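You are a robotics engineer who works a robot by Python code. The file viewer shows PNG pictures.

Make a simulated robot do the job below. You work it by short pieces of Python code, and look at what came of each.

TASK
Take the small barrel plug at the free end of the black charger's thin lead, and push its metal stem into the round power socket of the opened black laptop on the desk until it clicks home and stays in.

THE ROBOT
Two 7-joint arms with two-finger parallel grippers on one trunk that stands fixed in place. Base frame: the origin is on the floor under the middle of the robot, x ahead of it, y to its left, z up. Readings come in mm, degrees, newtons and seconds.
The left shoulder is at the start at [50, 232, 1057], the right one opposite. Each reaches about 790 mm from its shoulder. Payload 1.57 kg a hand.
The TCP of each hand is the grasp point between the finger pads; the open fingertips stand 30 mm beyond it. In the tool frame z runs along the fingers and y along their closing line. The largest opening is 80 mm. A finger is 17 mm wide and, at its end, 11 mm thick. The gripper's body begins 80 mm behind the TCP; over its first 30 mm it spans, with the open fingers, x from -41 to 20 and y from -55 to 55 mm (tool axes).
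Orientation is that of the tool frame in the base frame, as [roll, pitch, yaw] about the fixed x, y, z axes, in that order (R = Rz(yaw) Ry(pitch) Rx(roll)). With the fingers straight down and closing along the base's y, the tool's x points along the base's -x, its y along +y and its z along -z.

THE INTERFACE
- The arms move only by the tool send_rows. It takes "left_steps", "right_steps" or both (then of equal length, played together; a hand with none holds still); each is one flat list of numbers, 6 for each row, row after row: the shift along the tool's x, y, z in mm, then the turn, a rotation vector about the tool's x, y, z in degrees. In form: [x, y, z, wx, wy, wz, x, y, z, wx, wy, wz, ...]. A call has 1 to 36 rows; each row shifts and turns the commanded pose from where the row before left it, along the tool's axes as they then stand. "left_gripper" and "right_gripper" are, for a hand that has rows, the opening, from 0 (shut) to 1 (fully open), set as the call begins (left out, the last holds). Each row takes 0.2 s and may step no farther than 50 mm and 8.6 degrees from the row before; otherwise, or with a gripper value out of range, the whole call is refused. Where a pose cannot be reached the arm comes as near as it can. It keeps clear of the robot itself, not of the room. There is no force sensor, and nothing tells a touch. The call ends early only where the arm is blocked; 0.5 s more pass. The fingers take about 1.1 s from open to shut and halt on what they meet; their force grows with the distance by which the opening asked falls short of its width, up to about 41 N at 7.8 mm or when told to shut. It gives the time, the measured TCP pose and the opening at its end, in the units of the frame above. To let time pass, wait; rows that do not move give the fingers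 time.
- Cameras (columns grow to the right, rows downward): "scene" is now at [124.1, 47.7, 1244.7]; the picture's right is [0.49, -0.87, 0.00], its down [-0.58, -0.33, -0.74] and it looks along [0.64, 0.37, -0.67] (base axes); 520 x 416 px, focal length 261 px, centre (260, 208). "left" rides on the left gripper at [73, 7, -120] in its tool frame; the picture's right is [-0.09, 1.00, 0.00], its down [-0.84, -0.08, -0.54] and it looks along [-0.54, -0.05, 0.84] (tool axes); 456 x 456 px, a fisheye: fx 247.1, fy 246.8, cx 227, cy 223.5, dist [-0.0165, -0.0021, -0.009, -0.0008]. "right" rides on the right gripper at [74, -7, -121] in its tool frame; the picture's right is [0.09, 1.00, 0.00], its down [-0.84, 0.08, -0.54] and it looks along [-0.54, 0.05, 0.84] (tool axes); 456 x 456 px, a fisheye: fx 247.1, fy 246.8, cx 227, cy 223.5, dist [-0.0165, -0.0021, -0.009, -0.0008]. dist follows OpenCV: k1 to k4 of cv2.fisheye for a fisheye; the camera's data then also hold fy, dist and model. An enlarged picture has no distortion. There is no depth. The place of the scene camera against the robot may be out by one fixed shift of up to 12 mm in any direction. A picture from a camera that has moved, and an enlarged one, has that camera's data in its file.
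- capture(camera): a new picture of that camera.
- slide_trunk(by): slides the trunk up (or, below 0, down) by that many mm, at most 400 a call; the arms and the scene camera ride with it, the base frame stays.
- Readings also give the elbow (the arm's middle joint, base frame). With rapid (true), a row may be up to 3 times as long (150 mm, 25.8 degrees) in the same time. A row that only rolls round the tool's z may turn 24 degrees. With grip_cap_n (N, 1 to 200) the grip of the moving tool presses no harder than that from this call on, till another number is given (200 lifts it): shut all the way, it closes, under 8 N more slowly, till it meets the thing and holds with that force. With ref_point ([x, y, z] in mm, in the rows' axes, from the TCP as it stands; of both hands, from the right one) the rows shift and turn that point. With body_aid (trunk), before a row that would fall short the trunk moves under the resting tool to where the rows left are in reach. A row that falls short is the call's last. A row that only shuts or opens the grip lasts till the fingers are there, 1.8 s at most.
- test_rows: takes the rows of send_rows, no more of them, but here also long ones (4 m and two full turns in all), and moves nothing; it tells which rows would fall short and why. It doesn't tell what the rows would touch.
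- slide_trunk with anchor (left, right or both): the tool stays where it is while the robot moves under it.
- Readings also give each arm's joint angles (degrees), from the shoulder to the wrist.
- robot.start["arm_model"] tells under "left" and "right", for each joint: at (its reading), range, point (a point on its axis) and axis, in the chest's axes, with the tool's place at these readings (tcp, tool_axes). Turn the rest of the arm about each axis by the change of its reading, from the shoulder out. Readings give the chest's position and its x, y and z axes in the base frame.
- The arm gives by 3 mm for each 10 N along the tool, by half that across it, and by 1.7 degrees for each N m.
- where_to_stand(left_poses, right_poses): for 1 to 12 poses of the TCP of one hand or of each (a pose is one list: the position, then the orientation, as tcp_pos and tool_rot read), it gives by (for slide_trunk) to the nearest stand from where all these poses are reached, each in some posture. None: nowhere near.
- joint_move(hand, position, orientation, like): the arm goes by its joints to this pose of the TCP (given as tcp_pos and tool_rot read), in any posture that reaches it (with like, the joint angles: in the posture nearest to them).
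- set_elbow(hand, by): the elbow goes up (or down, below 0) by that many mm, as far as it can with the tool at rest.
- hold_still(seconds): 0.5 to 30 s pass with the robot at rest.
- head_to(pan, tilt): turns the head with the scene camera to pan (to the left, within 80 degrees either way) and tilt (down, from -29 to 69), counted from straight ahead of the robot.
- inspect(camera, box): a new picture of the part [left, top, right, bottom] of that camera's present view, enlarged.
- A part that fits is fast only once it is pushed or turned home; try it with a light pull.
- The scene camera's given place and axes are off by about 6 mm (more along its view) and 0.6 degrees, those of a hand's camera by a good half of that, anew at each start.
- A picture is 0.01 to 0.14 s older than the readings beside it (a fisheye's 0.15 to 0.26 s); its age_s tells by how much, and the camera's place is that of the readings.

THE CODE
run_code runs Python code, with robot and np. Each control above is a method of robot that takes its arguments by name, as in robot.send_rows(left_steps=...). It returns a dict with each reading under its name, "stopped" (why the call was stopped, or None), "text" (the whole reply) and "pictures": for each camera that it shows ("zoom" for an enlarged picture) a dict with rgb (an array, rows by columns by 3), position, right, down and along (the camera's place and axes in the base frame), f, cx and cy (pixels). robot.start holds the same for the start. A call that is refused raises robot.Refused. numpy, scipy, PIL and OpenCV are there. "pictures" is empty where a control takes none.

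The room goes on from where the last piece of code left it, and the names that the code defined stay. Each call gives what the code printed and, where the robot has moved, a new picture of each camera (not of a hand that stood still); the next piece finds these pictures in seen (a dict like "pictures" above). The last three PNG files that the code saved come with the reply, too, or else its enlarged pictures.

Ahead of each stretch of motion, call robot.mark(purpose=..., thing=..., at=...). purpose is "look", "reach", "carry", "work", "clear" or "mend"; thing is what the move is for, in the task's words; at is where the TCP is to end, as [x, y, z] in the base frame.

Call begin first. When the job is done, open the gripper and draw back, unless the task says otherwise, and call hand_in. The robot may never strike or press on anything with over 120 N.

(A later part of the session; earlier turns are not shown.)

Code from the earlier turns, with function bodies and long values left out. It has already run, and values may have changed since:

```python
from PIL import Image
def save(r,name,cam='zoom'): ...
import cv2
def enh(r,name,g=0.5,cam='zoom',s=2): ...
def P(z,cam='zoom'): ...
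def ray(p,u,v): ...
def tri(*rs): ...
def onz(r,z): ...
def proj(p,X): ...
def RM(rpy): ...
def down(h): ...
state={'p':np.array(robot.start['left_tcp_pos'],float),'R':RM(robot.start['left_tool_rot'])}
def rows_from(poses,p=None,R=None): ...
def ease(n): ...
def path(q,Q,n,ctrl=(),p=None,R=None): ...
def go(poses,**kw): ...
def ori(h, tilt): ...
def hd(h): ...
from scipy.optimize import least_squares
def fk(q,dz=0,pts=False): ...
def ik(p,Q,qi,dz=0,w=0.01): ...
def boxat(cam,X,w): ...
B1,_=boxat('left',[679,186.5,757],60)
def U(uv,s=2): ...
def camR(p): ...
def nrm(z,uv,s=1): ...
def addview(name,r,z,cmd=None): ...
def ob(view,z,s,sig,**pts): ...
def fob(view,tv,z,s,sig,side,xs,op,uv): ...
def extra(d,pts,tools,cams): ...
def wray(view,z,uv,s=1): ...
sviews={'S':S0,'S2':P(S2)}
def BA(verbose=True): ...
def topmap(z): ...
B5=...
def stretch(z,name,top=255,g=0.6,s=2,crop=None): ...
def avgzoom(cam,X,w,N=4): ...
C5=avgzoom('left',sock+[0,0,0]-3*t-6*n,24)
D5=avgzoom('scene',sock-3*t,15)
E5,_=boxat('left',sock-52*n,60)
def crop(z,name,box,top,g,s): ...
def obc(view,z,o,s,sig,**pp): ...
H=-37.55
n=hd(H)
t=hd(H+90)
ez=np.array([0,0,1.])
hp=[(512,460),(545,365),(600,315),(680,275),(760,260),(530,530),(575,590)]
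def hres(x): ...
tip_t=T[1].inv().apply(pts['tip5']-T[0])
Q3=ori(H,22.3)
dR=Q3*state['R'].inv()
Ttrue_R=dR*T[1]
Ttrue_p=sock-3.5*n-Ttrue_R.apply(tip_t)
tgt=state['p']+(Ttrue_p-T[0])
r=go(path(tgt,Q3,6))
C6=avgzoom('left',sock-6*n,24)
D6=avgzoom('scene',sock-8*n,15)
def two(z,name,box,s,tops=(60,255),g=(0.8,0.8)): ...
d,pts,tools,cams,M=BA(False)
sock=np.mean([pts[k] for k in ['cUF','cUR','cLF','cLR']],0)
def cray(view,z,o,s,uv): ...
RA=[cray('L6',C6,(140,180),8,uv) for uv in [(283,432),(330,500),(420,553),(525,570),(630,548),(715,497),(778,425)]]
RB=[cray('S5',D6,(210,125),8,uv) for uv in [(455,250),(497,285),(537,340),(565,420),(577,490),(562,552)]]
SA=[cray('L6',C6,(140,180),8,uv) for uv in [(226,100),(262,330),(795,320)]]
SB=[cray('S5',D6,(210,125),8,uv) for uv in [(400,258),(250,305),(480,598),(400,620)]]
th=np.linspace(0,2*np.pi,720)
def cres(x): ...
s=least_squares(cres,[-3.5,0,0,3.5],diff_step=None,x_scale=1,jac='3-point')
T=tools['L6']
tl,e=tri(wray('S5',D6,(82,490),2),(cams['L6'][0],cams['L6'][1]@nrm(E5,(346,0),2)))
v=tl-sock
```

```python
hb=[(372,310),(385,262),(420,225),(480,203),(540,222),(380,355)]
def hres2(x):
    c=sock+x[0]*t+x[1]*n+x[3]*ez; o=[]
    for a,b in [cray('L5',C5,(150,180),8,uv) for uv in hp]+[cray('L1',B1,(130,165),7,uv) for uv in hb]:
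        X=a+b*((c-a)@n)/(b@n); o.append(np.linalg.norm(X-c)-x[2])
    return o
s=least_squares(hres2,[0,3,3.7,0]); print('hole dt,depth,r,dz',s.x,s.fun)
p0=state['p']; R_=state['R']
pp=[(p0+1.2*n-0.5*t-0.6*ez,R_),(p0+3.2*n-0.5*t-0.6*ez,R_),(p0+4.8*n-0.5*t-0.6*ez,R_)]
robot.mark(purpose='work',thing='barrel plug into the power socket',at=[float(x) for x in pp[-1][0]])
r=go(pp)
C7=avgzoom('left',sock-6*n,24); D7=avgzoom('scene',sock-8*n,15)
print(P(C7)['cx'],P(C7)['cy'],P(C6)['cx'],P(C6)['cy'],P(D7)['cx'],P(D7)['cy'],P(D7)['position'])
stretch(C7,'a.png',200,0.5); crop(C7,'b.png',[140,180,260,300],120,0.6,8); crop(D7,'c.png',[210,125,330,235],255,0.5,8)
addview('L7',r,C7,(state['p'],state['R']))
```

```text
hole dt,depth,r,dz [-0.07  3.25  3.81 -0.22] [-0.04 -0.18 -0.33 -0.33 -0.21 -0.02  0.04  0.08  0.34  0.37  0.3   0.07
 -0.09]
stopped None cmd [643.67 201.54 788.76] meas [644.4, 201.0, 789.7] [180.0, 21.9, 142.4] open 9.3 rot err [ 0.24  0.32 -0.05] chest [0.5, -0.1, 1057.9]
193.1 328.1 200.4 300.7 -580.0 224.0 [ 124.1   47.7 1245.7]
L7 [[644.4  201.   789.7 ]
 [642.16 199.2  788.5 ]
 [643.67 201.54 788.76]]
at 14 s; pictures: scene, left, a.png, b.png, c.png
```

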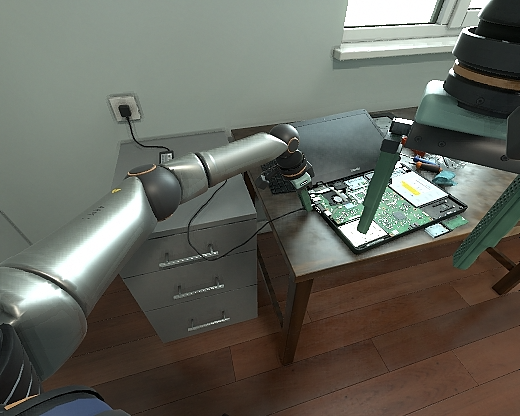

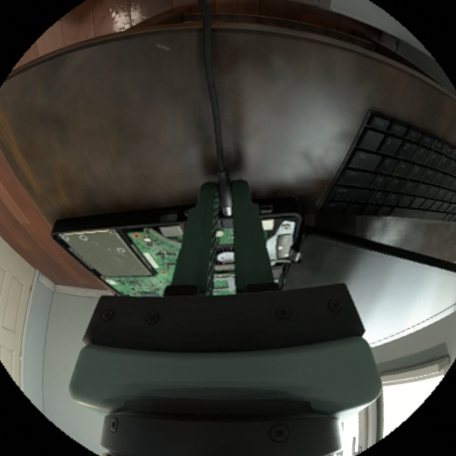

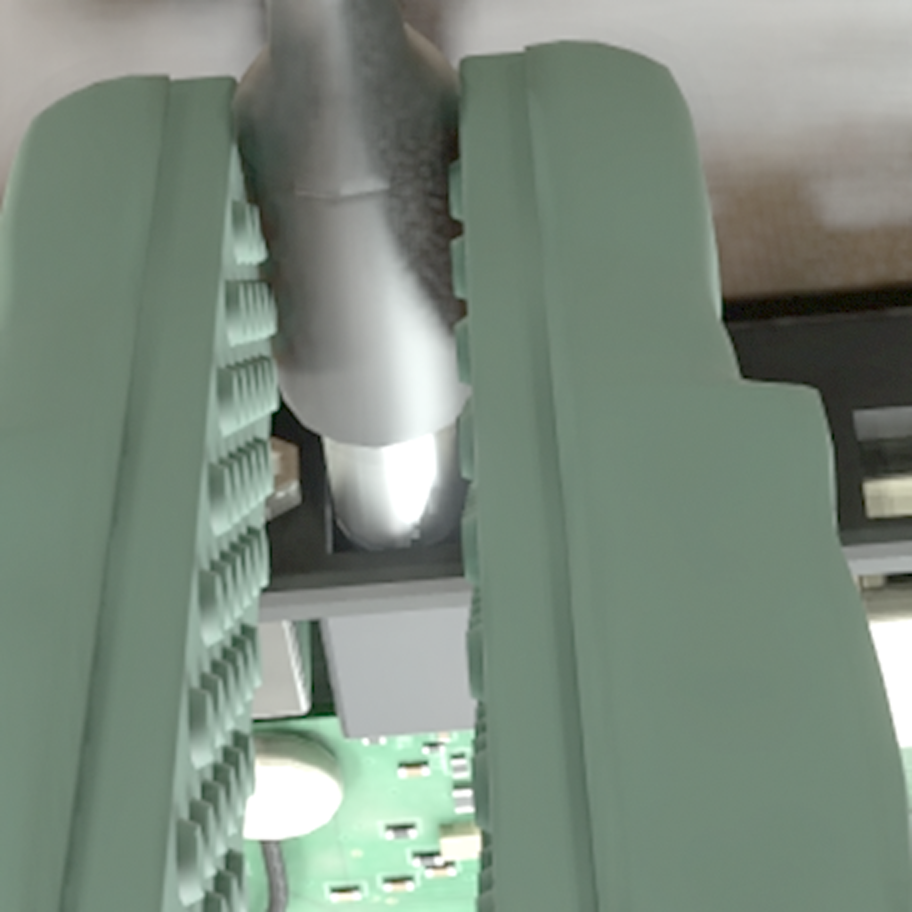

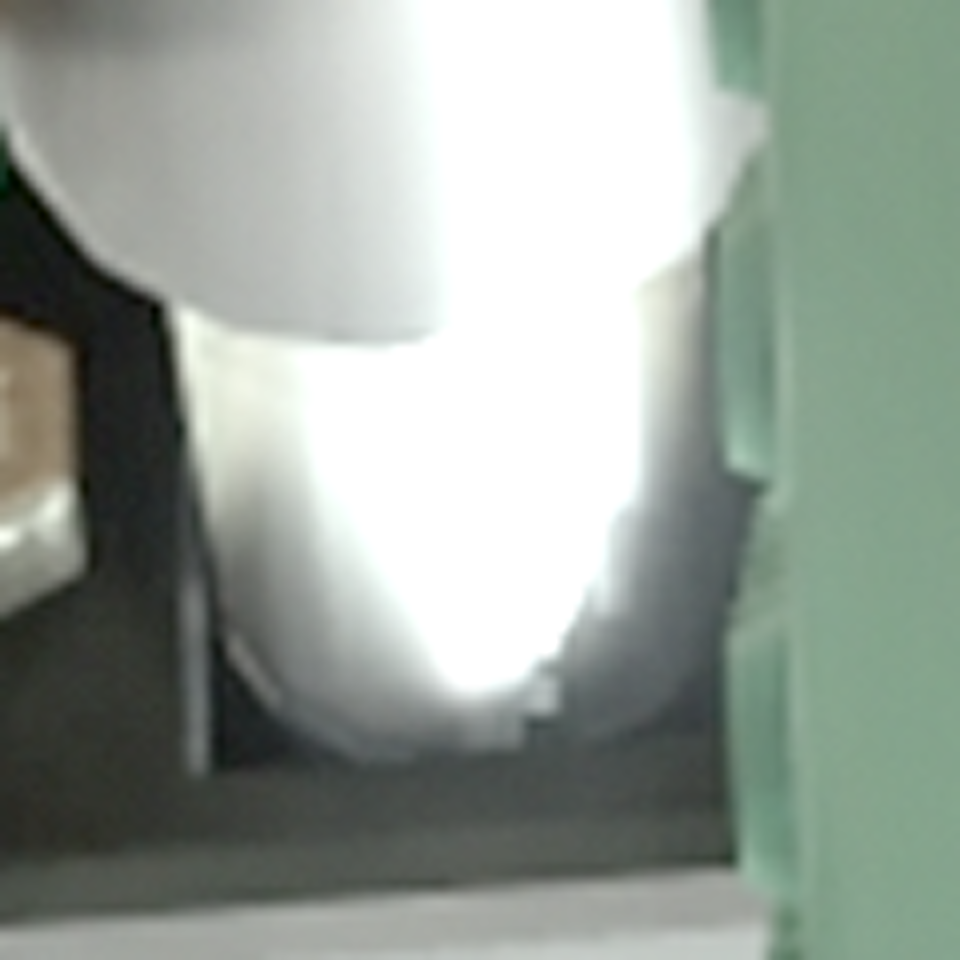

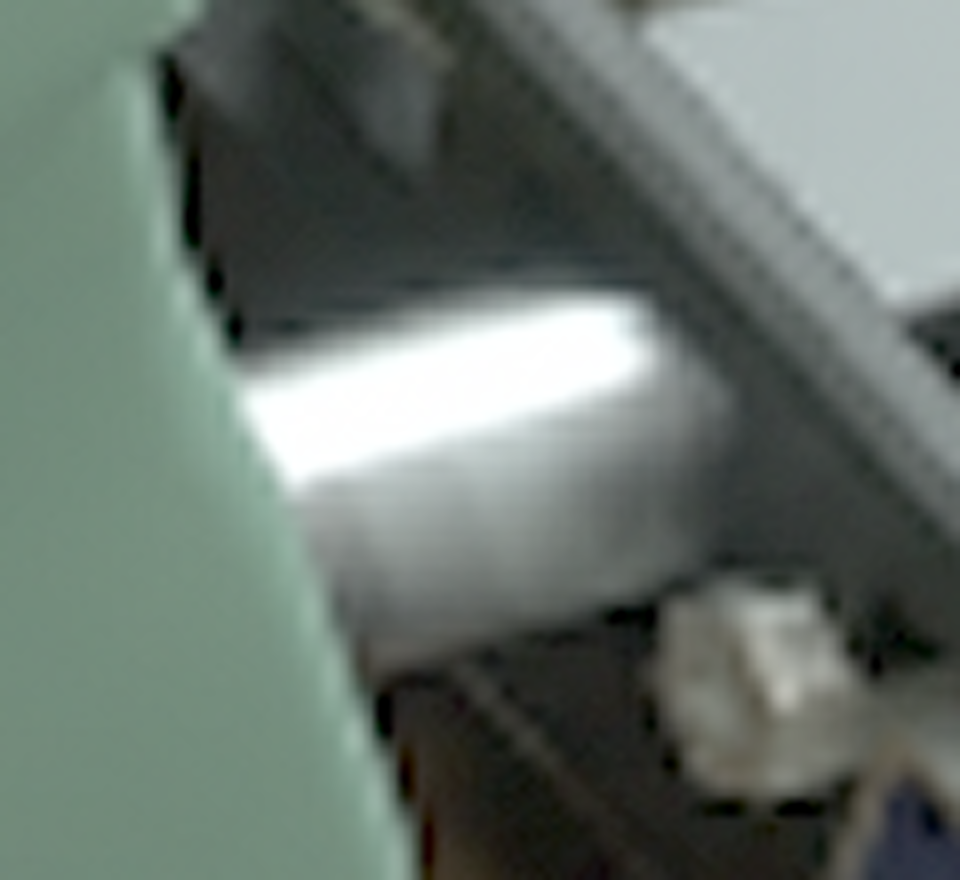

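```python
obc('L7',C7,(140,180),8,6,cUF=(211,775))
ob('L7',C7,2,2.5,ca=(413,768),cb=(400,831),cc=(398,884),cd=(345,893),bxF=(343,738))
d,pts,tools,cams,M=BA(False)
sock=np.mean([pts[k] for k in ['cUF','cUR','cLF','cLR']],0)
for k in ('L6','L7'):
    T=tools[k]; v=T[0]+T[1].apply(tip_t)-sock; print(k,'via tool',v@n,v@t,v[2])
p0=state['p']; R_=state['R']
pp=[(p0+a*n+0.2*t,R_) for a in (0.8,2.2,4.0,6.0,8.0,9.7,11.0)]
robot.mark(purpose='work',thing='barrel plug into the power socket',at=[float(x) for x in pp[-1][0]])
r=go(pp)
C8=avgzoom('left',sock-6*n,24); D8=avgzoom('scene',sock-8*n,15)
print(P(C8)['cx'],P(C8)['cy'],P(D8)['cx'],P(D8)['cy'],P(D8)['position'])
stretch(C8,'a.png',200,0.5); stretch(D8,'b.png',200,0.5)
addview('L8',r,C8,(state['p'],state['R']))
```

```text
L6 via tool -2.6369978793356084 0.5235038405080849 0.2718062871483653
L7 via tool 1.8906069272428192 -0.44798787448537325 -0.2507135915315075
stopped None cmd [652.51 195.   788.76] meas [649.3, 197.3, 789.3] [-179.8, 21.6, 142.4] open 9.3 rot err [ 0.28  0.67 -0.12] chest [0.1, 0.1, 1057.9]
214.1 369.6 -580.0 224.0 [ 123.6   47.9 1245.7]
L8 [[649.3  197.3  789.3 ]
 [649.7  195.47 788.97]
 [652.51 195.   788.76]]
at 15 s; pictures: scene, left, a.png, b.png
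```

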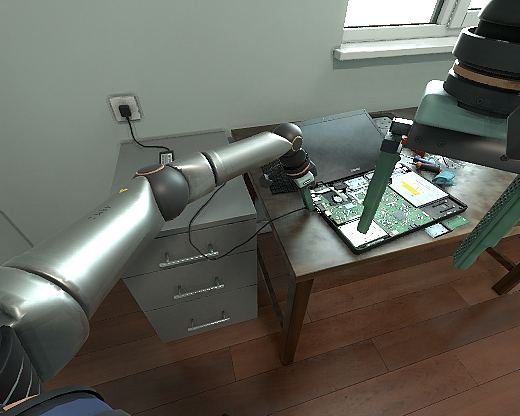

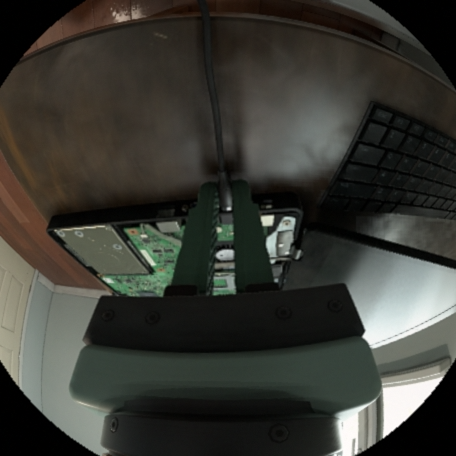

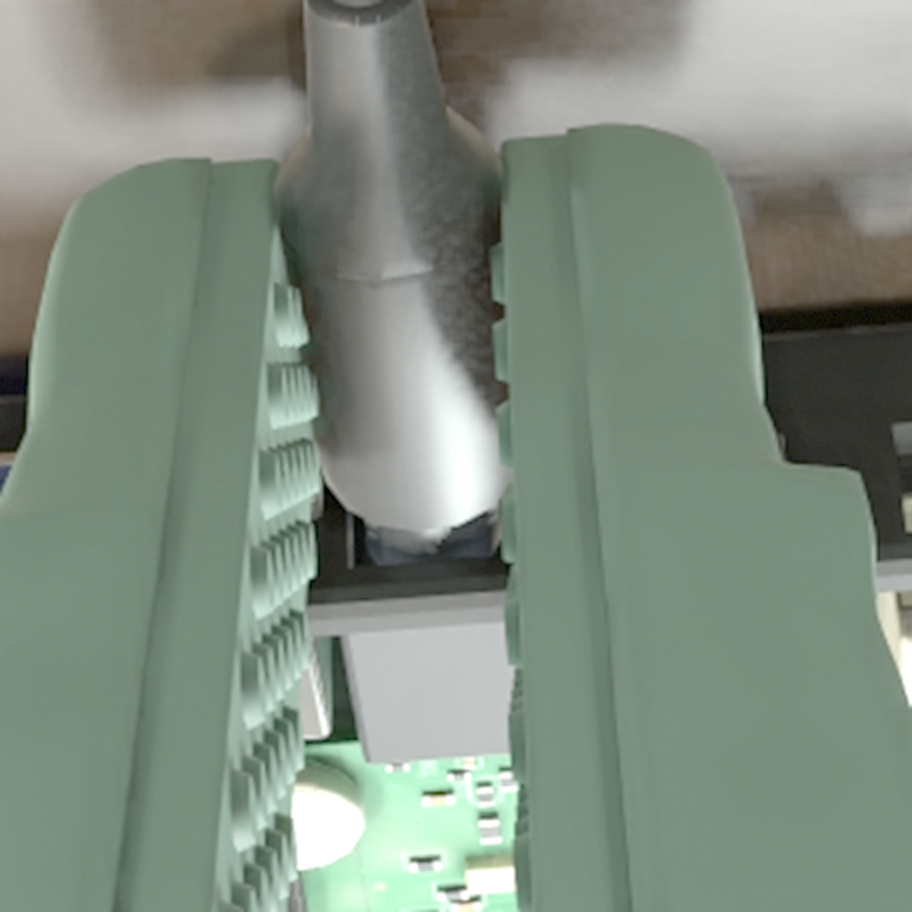

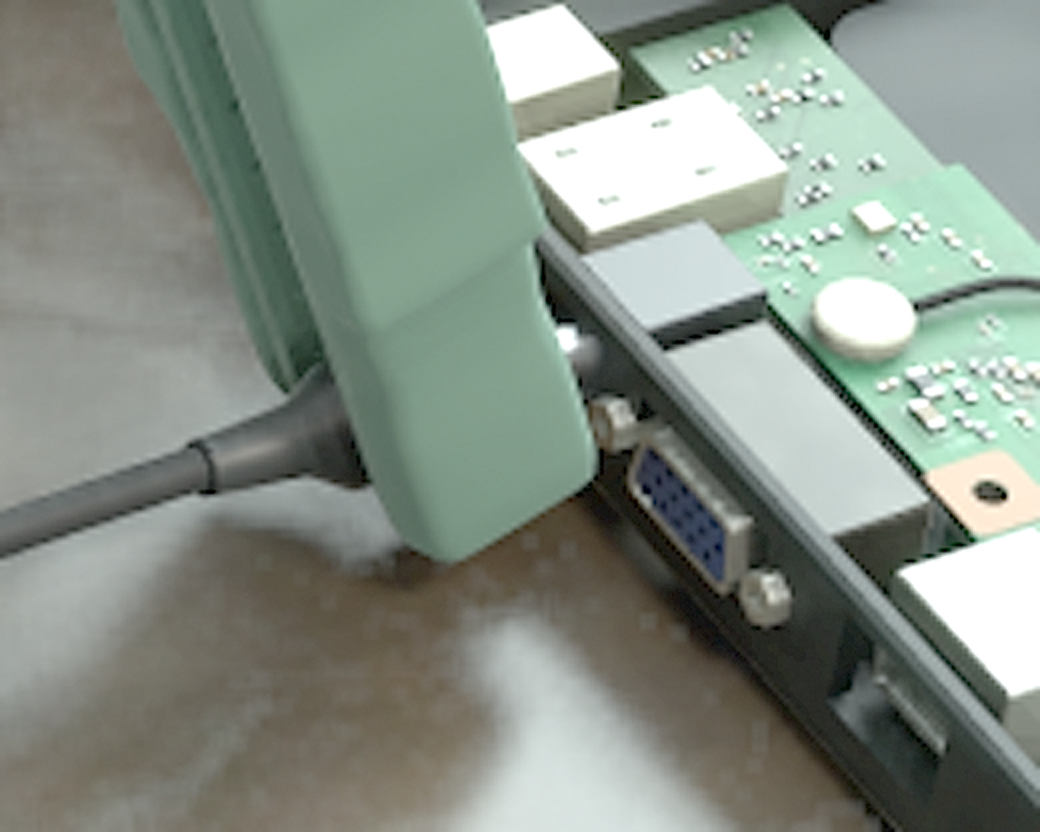

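```python
sviews['S8']=P(D8)
ob('S8',D8,2,2,hole1=(990,492),bxF=(767,294))
ob('S5',D6,2,2,hole1=(989,489))
ob('L8',C8,2,2.5,cUF=(355,567),ca=(438,798),cb=(424,863),bxF=(368,762))
d,pts,tools,cams,M=BA(False)
sock=np.mean([pts[k] for k in ['cUF','cUR','cLF','cLR']],0)
def rel(X): v=X-sock; return np.array([v@n,v@t,v[2]])
for k in ('L6','L7','L8'):
    T=tools[k]; print(k,'tip via tool',rel(T[0]+T[1].apply(tip_t)))
E8,_=boxat('left',sock-22*n,64); enh(E8,'a.png',0.6)
def inhand(z,uv): return nrm(z,uv,2)
print('ring C6',190*nrm(C6,(358,141),2),'C8',190*nrm(C8,(384,280),2)); print('front C6',190*nrm(C6,(392,391),2),'C8',190*nrm(C8,(418,531),2)); print('finger',190*nrm(C6,(248,23),2),190*nrm(C8,(275,161),2))
tl,e=tri(wray('S8',D8,(205,468),2),(cams['L8'][0],cams['L8'][1]@nrm(E5,(346,0),2))); print('tail',rel(tl),e)
for nm,a,b in (('D6','S5',(D6,(82,490))),('D8','S8',(D8,(205,468)))):
    o,dd=wray(a,b[0],b[1],2); print(nm,rel(o+dd*((sock-o)@t)/(dd@t)),rel(onz((o,dd),sock[2])))
crop(C8,'b.png',[150,220,270,320],120,0.6,8)
pass
```

```text
L6 tip via tool [-2.68  0.51  0.28]
L7 tip via tool [ 1.85 -0.46 -0.24]
L8 tip via tool [ 9.49 -0.09 -1.25]
ring C6 [ -2.39 -25.5  188.27] C8 [ -2.48 -25.45 188.27]
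front C6 [ -0.52 -11.74 189.64] C8 [ -0.6  -11.64 189.64]
finger [ -8.43 -31.83 187.13] [ -8.46 -31.84 187.12]
tail [-36.9   -0.1    0.25] [0.28 0.28]
D6 [-48.66   0.     1.76] [-47.56   1.61   0.  ]
D8 [-36.66  -0.     0.38] [-36.42   0.34   0.  ]
at 15 s; pictures: a.png, b.png
```

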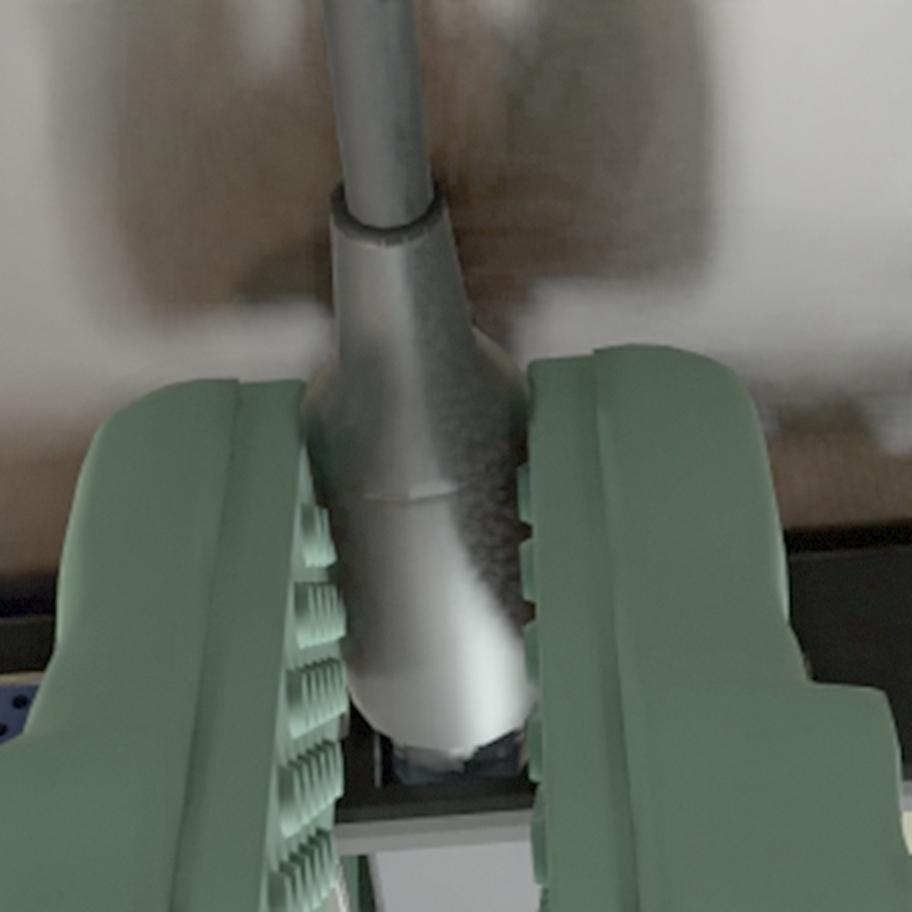

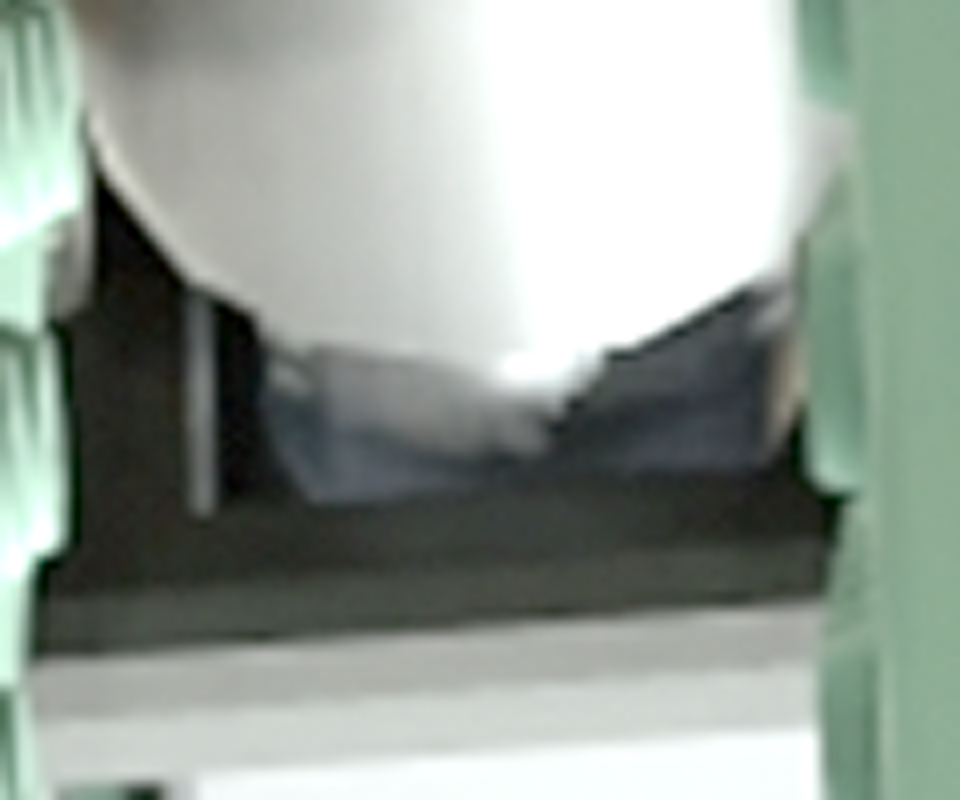

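```python
print('jack box inner corner',rel(pts['bxF']))
p0=state['p']; R_=state['R']
pp=[(p0+a*n,R_) for a in (1.0,2.2,3.2)]
robot.mark(purpose='work',thing='barrel plug into the power socket',at=[float(x) for x in pp[-1][0]])
r=go(pp)
C9=avgzoom('left',sock-6*n,24); D9=avgzoom('scene',sock-8*n,15)
print(P(C9)['cx'],P(C9)['cy'],P(D9)['cx'],P(D9)['cy'],P(D9)['position'])
stretch(C9,'a.png',200,0.5); stretch(D9,'b.png',200,0.5)
addview('L9',r,C9,(state['p'],state['R']))
```

```text
jack box inner corner [15.57 -5.09  6.53]
stopped None cmd [655.05 193.05 788.76] meas [653.6, 194.7, 788.8] [-179.7, 21.9, 142.5] open 9.3 rot err [ 0.02  0.49 -0.06] chest [-0.0, 0.0, 1057.9]
213.6 391.0 -580.0 224.0 [ 123.6   47.8 1245.7]
L9 [[653.6  194.7  788.8 ]
 [653.28 192.67 787.93]
 [655.05 193.05 788.76]]
at 16 s; pictures: scene, left, a.png, b.png
```

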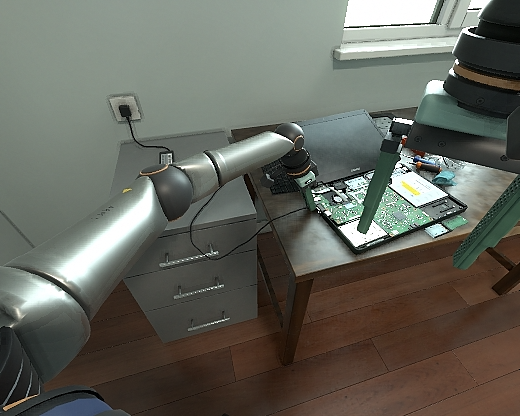

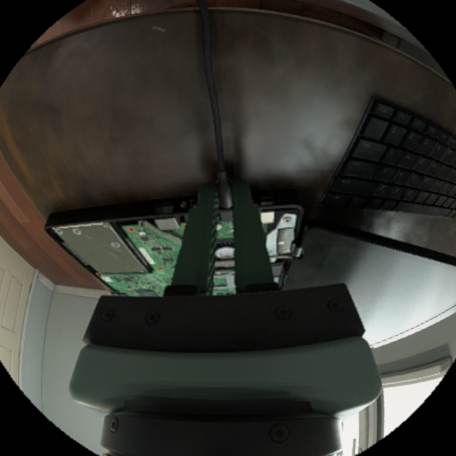

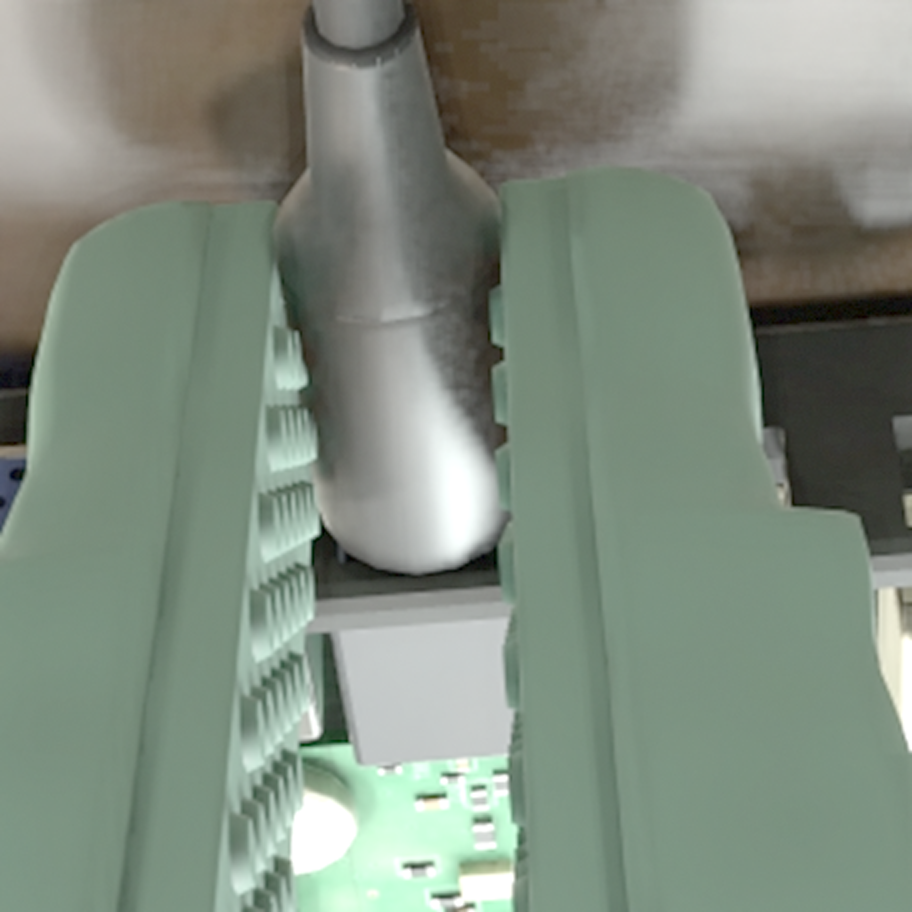

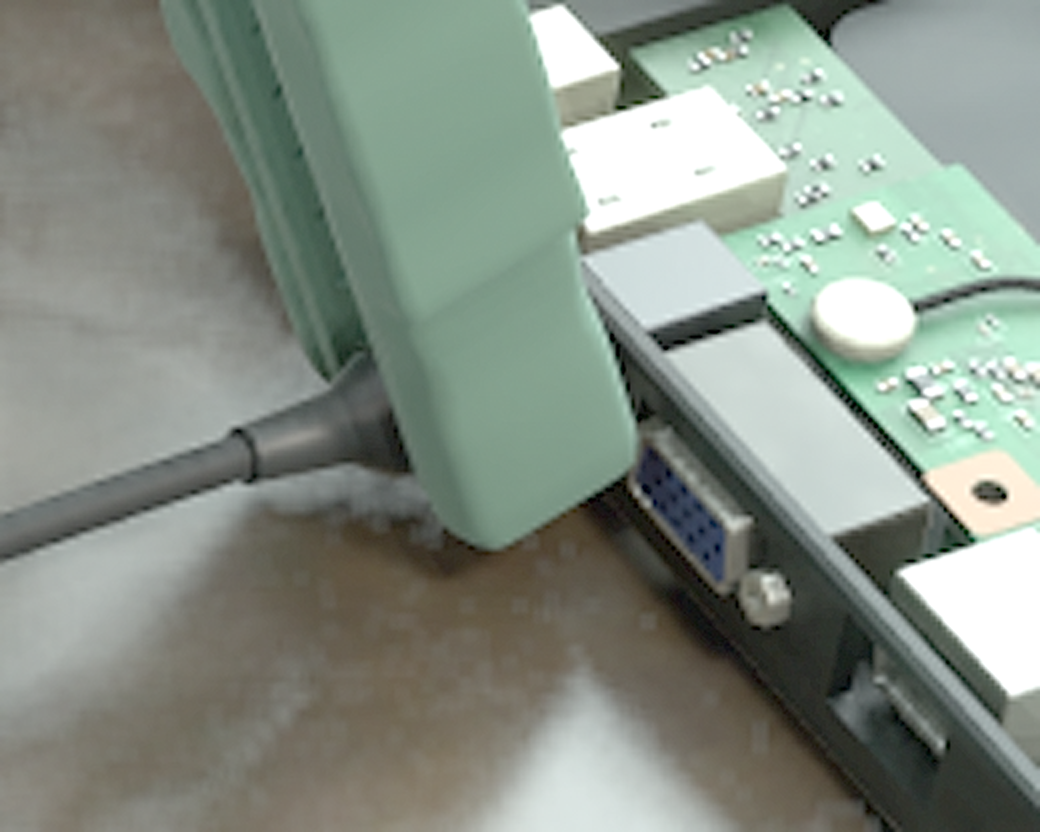

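```python
ob('L9',C9,2,2.5,ca=(431,802),cb=(418,869),bxF=(359,766))
ob('L9',C9,2,4,cUF=(346,560))
d,pts,tools,cams,M=BA(False)
sock=np.mean([pts[k] for k in ['cUF','cUR','cLF','cLR']],0)
T=tools['L9']; print('tip via tool',rel(T[0]+T[1].apply(tip_t)))
tl,e=tri(wray('S8',D9,(246,456),2),wray('L9',C9,(360,24),2)); print('tail',rel(tl),e)
for nm,z,uv in (('L8',C8,(418,531)),('L9',C9,(416,574))):
    print(nm,'body front top edge',rel(onz(wray(nm,z,uv,2),sock[2]+5.75)))
print('ring',190*nrm(C8,(384,280),2),190*nrm(C9,(383,322),2))
crop(C9,'a.png',[150,220,270,320],150,0.6,8)
z=robot.inspect(camera='scene',box=[110,130,320,298]); enh(z,'b.png',0.8)
```

```text
tip via tool [13.94 -0.09 -1.55]
tail [-32.85  -0.09   0.27] [0.25 0.25]
L8 body front top edge [-4.1  -0.49  5.75]
L9 body front top edge [-0.08 -0.51  5.75]
ring [ -2.48 -25.45 188.27] [ -2.47 -25.48 188.27]
at 16 s; pictures: a.png, b.png
```

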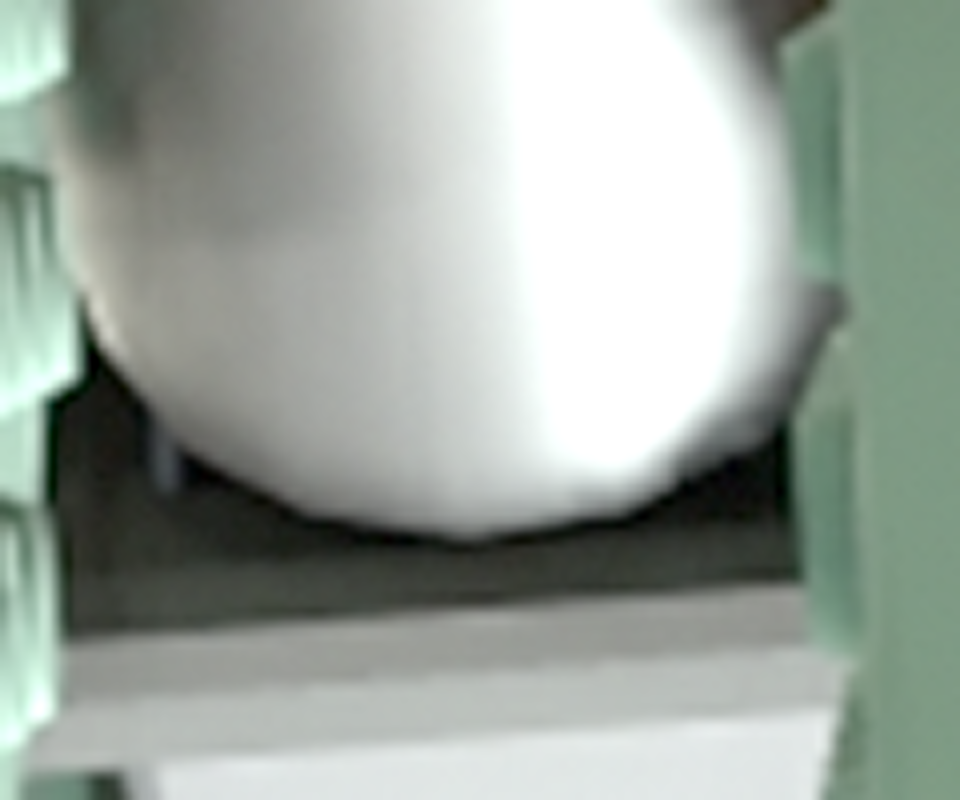

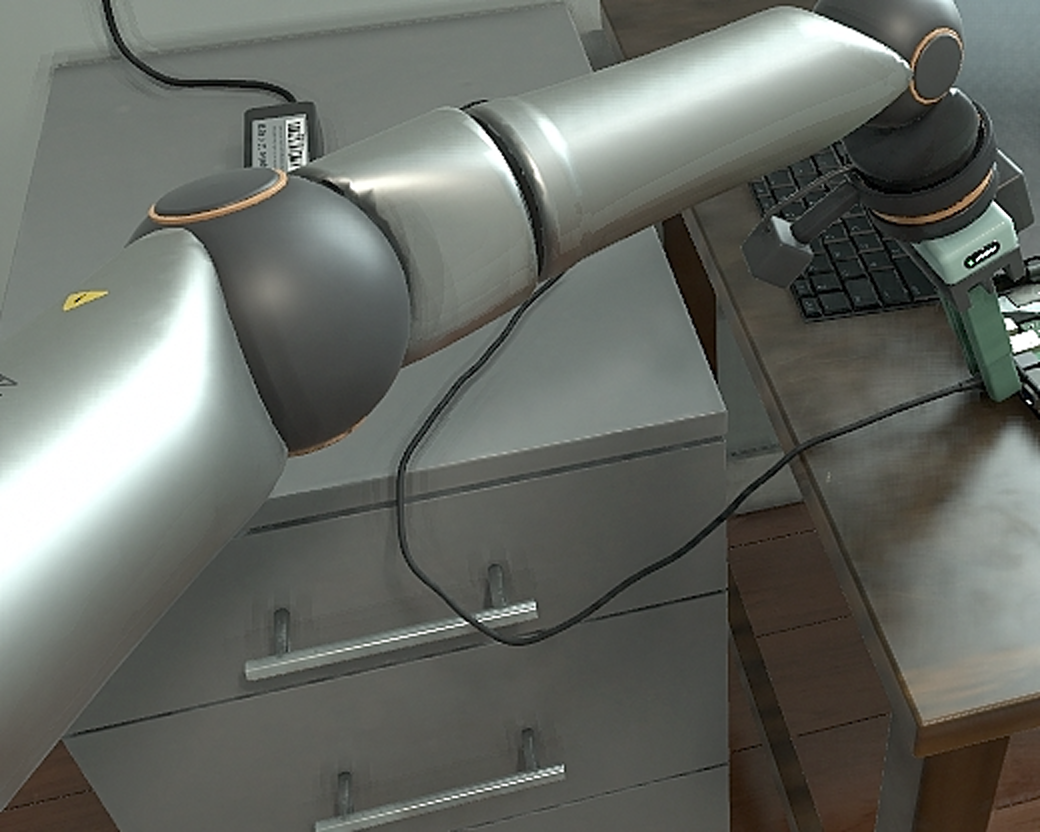

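```python
p0=state['p']; R_=state['R']
pp=[(p0-a*n,R_) for a in (1.8,3.4)]
robot.mark(purpose='work',thing='barrel plug in the power socket',at=[float(x) for x in pp[-1][0]])
r=go(pp)
C10=avgzoom('left',sock-6*n,24); D10=avgzoom('scene',sock-8*n,15)
print(P(C10)['cx'],P(C10)['cy'],P(D10)['cx'],P(D10)['cy'],P(D10)['position'])
stretch(C10,'a.png',200,0.5); stretch(D10,'b.png',200,0.5)
```

```text
stopped None cmd [652.36 195.12 788.76] meas [653.5, 194.7, 788.5] [-179.9, 22.3, 142.4] open 9.3 rot err [-0.07  0.06 -0.09] chest [0.7, 0.0, 1057.8]
213.6 391.0 -580.0 224.0 [ 124.4   47.7 1245.6]
at 17 s; pictures: scene, a.png, b.png
```

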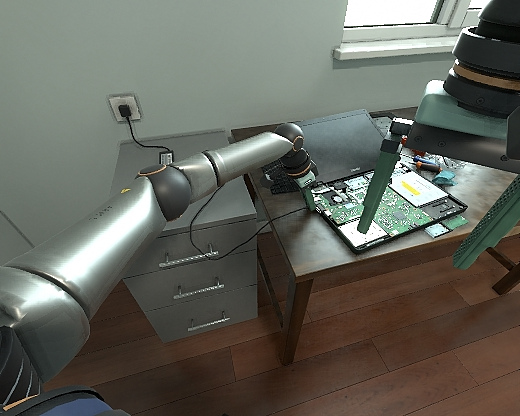

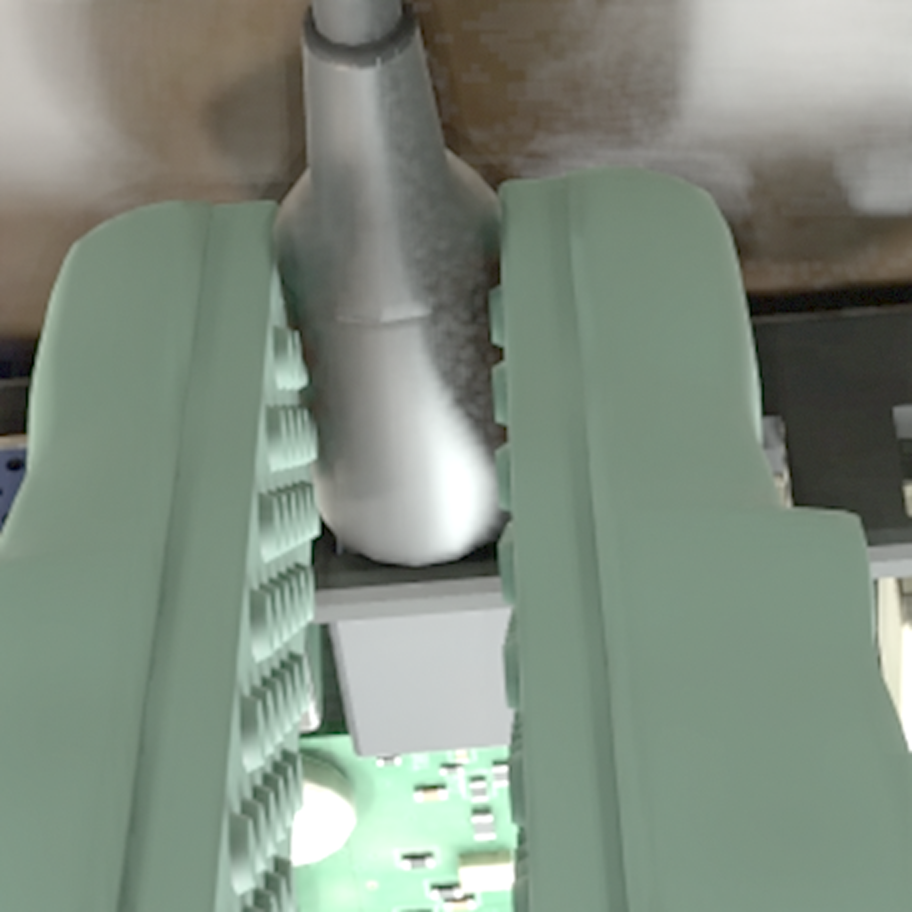

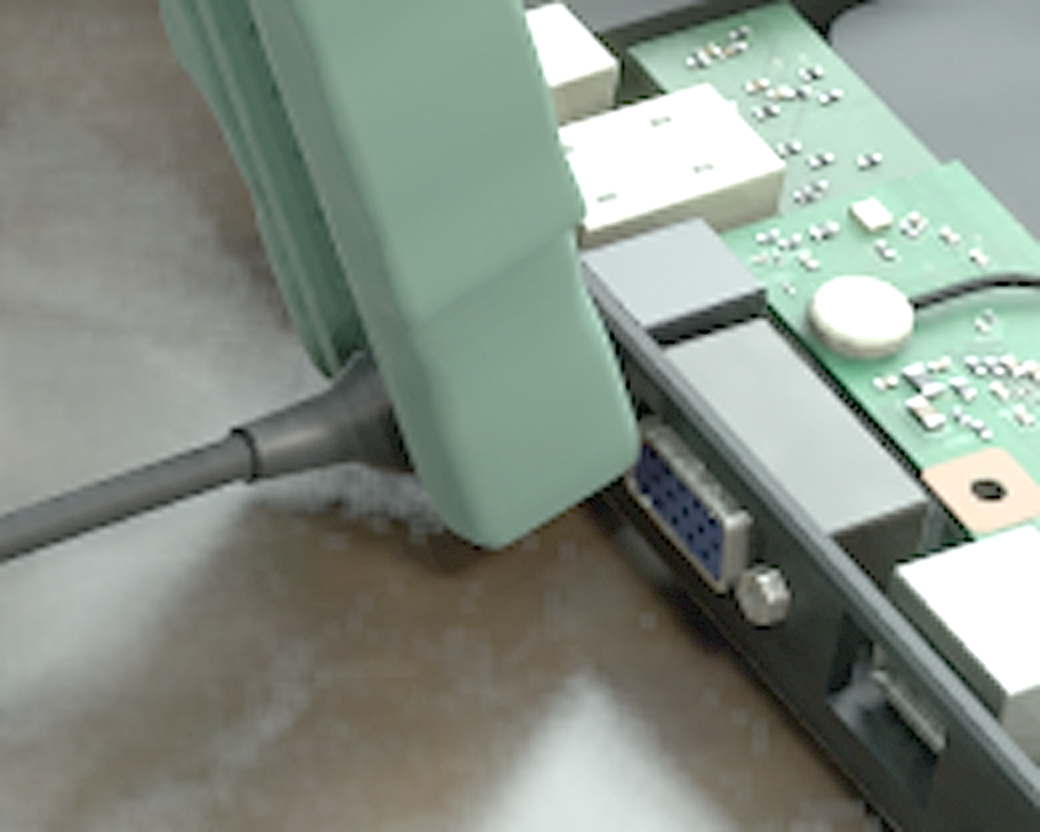

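```python
def shift(A,B,box):
    a=P(A)['rgb'].mean(2).astype(np.float32); b=P(B)['rgb'].mean(2).astype(np.float32)
    a=np.sqrt(a);b=np.sqrt(b)
    x0,y0,x1,y1=box; m=min(10,y0,x0); R=cv2.matchTemplate(b[y0-m:y1+m,x0-m:x1+m],a[y0:y1,x0:x1],cv2.TM_CCOEFF_NORMED)
    R=cv2.resize(R,None,fx=10,fy=10,interpolation=cv2.INTER_CUBIC); j,i=np.unravel_index(R.argmax(),R.shape); return np.array([(i-4.5)/10-m,(j-4.5)/10-m]),R.max()
for nm,b in dict(tail=(150,8,212,40),finger=(250,75,330,110),ring=(165,150,215,172),front=(180,265,240,291),board=(195,385,245,445),port=(440,200,446,240)).items():
    print(nm,shift(C9,C10,b))
for nm,b in dict(tail=(100,205,150,250),fingertip=(225,235,300,280),board=(400,135,480,220)).items():
    print('scene',nm,shift(D9,D10,b))
a=crop(C9,'a.png',[150,230,270,320],150,0.6,8); b=crop(C10,'b.png',[150,230,270,320],150,0.6,8)
C11=avgzoom('left',sock-6*n,24); print(shift(C10,C11,(195,385,245,445)))
```

```text
tail (array([-0.25, -0.55]), np.float32(0.9855864))
finger (array([ 0.55, -0.15]), np.float32(0.90140575))
ring (array([0.25, 0.05]), np.float32(0.9979333))
front (array([-0.55, -3.95]), np.float32(0.9976187))
board (array([-0.45, -4.55]), np.float32(1.0087303))
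port (array([-0.25, -6.25]), np.float32(0.6407088))
scene tail (array([ 0.35, -0.35]), np.float32(0.99396515))
scene fingertip (array([-0.15, -0.45]), np.float32(0.9961271))
scene board (array([-0.65, -1.25]), np.float32(0.9853195))
(array([ 0.05, -0.05]), np.float32(0.99994695))
at 17 s; pictures: a.png, b.png
```

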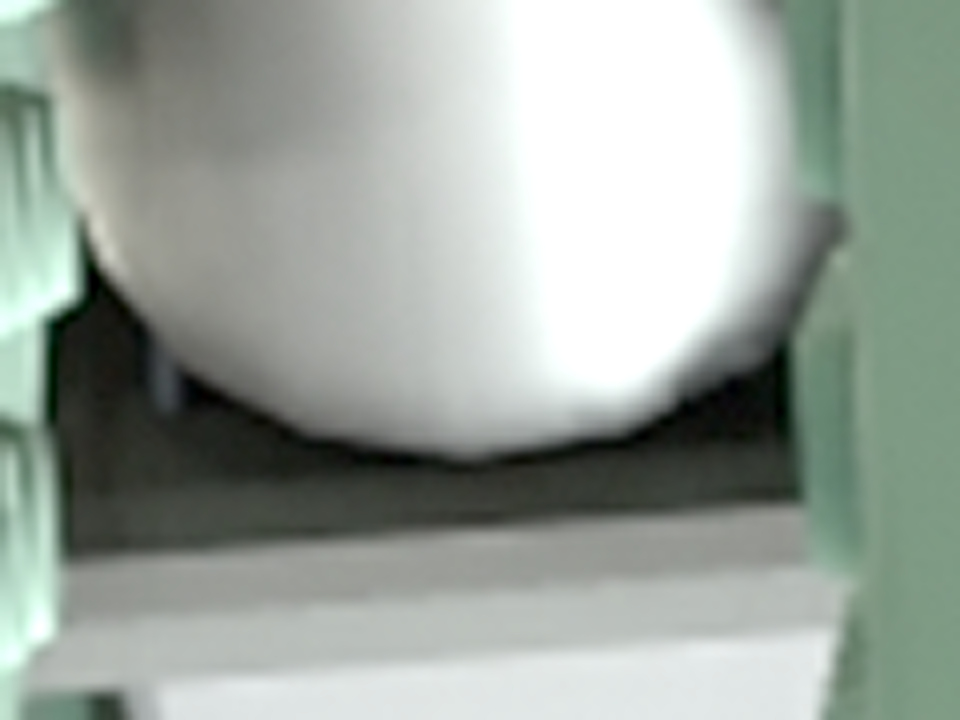

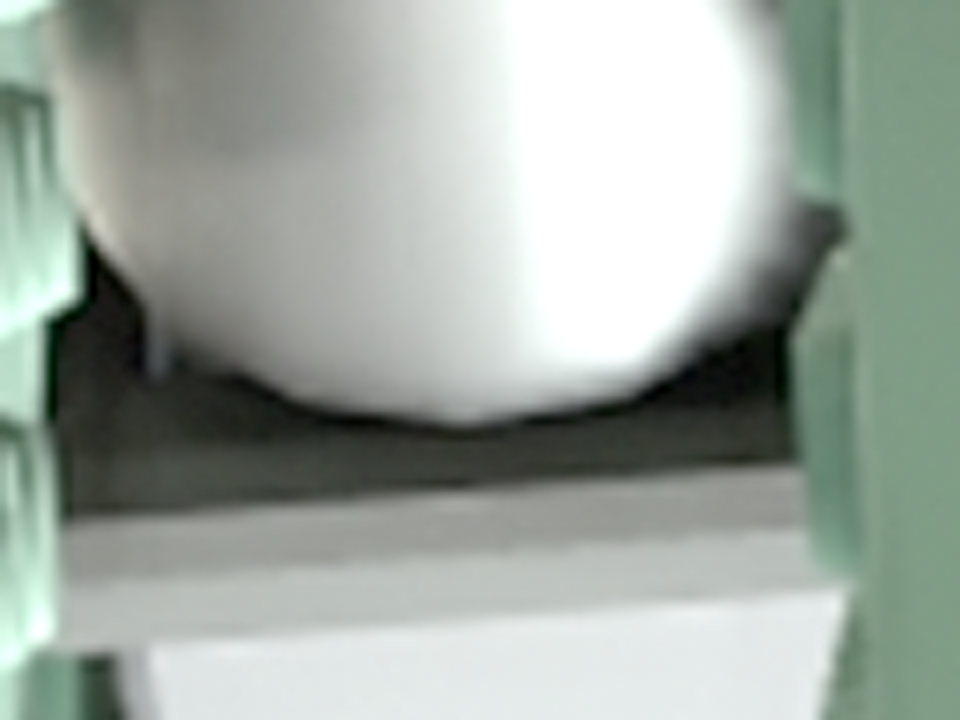

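```python
p0=state['p']; R_=state['R']
pp=[(p0+a*n,R_) for a in (2.2,4.2,5.6,5.6)]
robot.mark(purpose='work',thing='barrel plug into the power socket',at=[float(x) for x in pp[-1][0]])
r=go(pp)
C12=avgzoom('left',sock-6*n,24); D12=avgzoom('scene',sock-8*n,15)
print(P(C12)['cx'],P(C12)['cy'],P(D12)['cx'],P(D12)['cy'],P(D12)['position'])
stretch(C12,'a.png',200,0.5); stretch(D12,'b.png',200,0.5)
for nm,b in dict(tail=(150,12,212,40),ring=(165,150,215,172),front=(180,262,240,288),board=(195,385,245,440)).items():
    print(nm,shift(C10,C12,b))
for nm,b in dict(tail=(100,205,150,250),fingertip=(225,235,300,280),board=(400,135,480,220)).items():
    print('scene',nm,shift(D10,D12,b))
```

```text
stopped None cmd [656.8  191.71 788.76] meas [654.0, 194.5, 788.8] [-179.7, 21.7, 142.5] open 9.3 rot err [ 0.14  0.65 -0.06] chest [-0.9, -0.7, 1057.0]
206.8 391.0 -580.0 224.0 [ 123.2   47.8 1245.8]
tail (array([-6.75,  0.85]), np.float32(0.9717572))
ring (array([-7.25,  0.05]), np.float32(0.9956407))
front (array([-6.45, -0.35]), np.float32(0.9999104))
board (array([-7.25, -0.15]), np.float32(0.99773926))
scene tail (array([ 2.45, -0.15]), np.float32(0.993225))
scene fingertip (array([2.45, 0.35]), np.float32(0.99696326))
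scene board (array([0.75, 1.65]), np.float32(0.9852775))
at 18 s; pictures: scene, a.png, b.png
```

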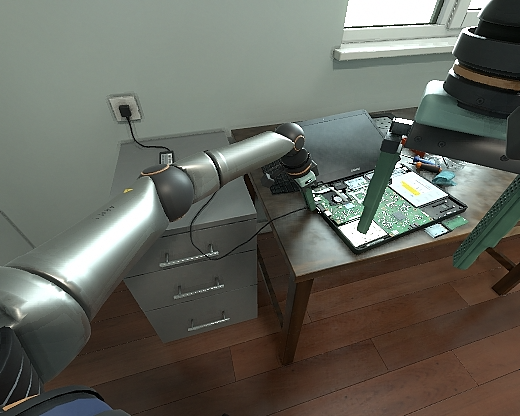

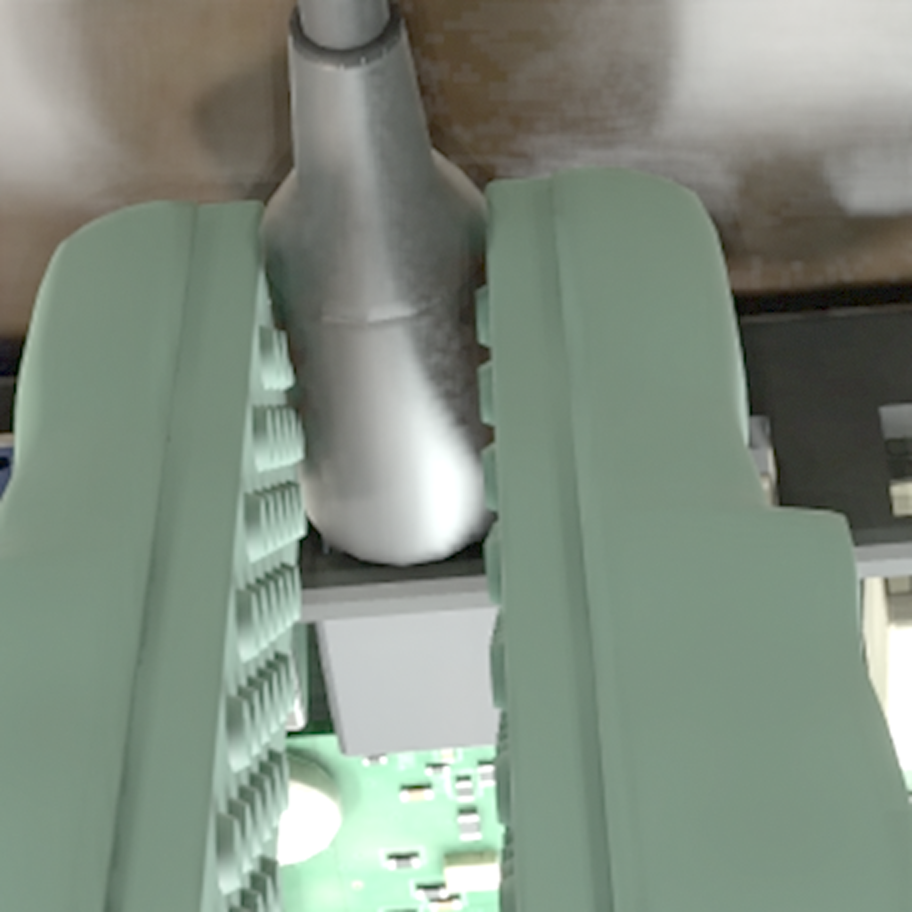

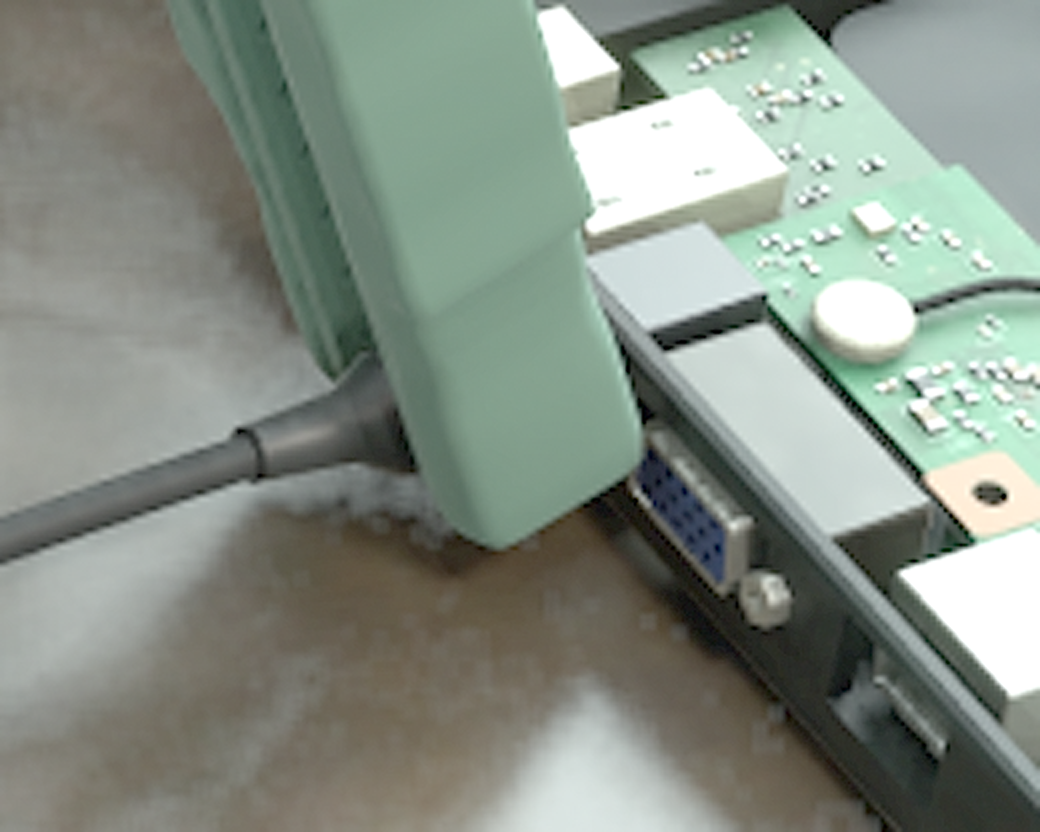

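```python
p0=state['p']; R_=state['R']
rel_p=p0-4.9*n
end=rel_p-55*n+[0,0,110]
robot.mark(purpose='clear',thing='barrel plug',at=[float(x) for x in end])
r=go([(p0-2.8*n,R_),(rel_p,R_)])
r=go([(rel_p,R_)],left_gripper=0.28)
if r['left_opening']>18:
    r=go(path(end,R_,8,ctrl=[rel_p-15*n+[0,0,50]]),left_gripper=0.28)
C13=avgzoom('left',sock-15*n,24); D13=avgzoom('scene',sock-8*n,15)
stretch(C13,'a.png',200,0.5); stretch(D13,'b.png',200,0.5)
z=robot.inspect(camera='scene',box=[100,90,480,394]); enh(z,'c.png',0.8)
print(P(D13)['cx'],P(D13)['cy'],P(D13)['position'])
```

```text
stopped None cmd [652.91 194.69 788.76] meas [653.7, 194.5, 788.6] [-179.9, 22.2, 142.5] open 9.3 rot err [-0.01  0.14  0.01] chest [0.4, 0.0, 1057.0]
stopped None cmd [652.91 194.69 788.76] meas [653.3, 193.4, 789.5] [-179.9, 22.3, 142.5] open 22.3 rot err [-0.07  0.06  0.01] chest [0.3, 0.0, 1057.1]
stopped None cmd [609.31 228.21 898.76] meas [608.5, 230.1, 900.2] [-179.9, 22.3, 142.5] open 22.3 rot err [-0.07  0.06  0.01] chest [-0.3, 0.4, 1054.6]
-580.0 240.0 [ 124.1   47.7 1242.8]
at 21 s; pictures: scene, left, a.png, b.png, c.png
```

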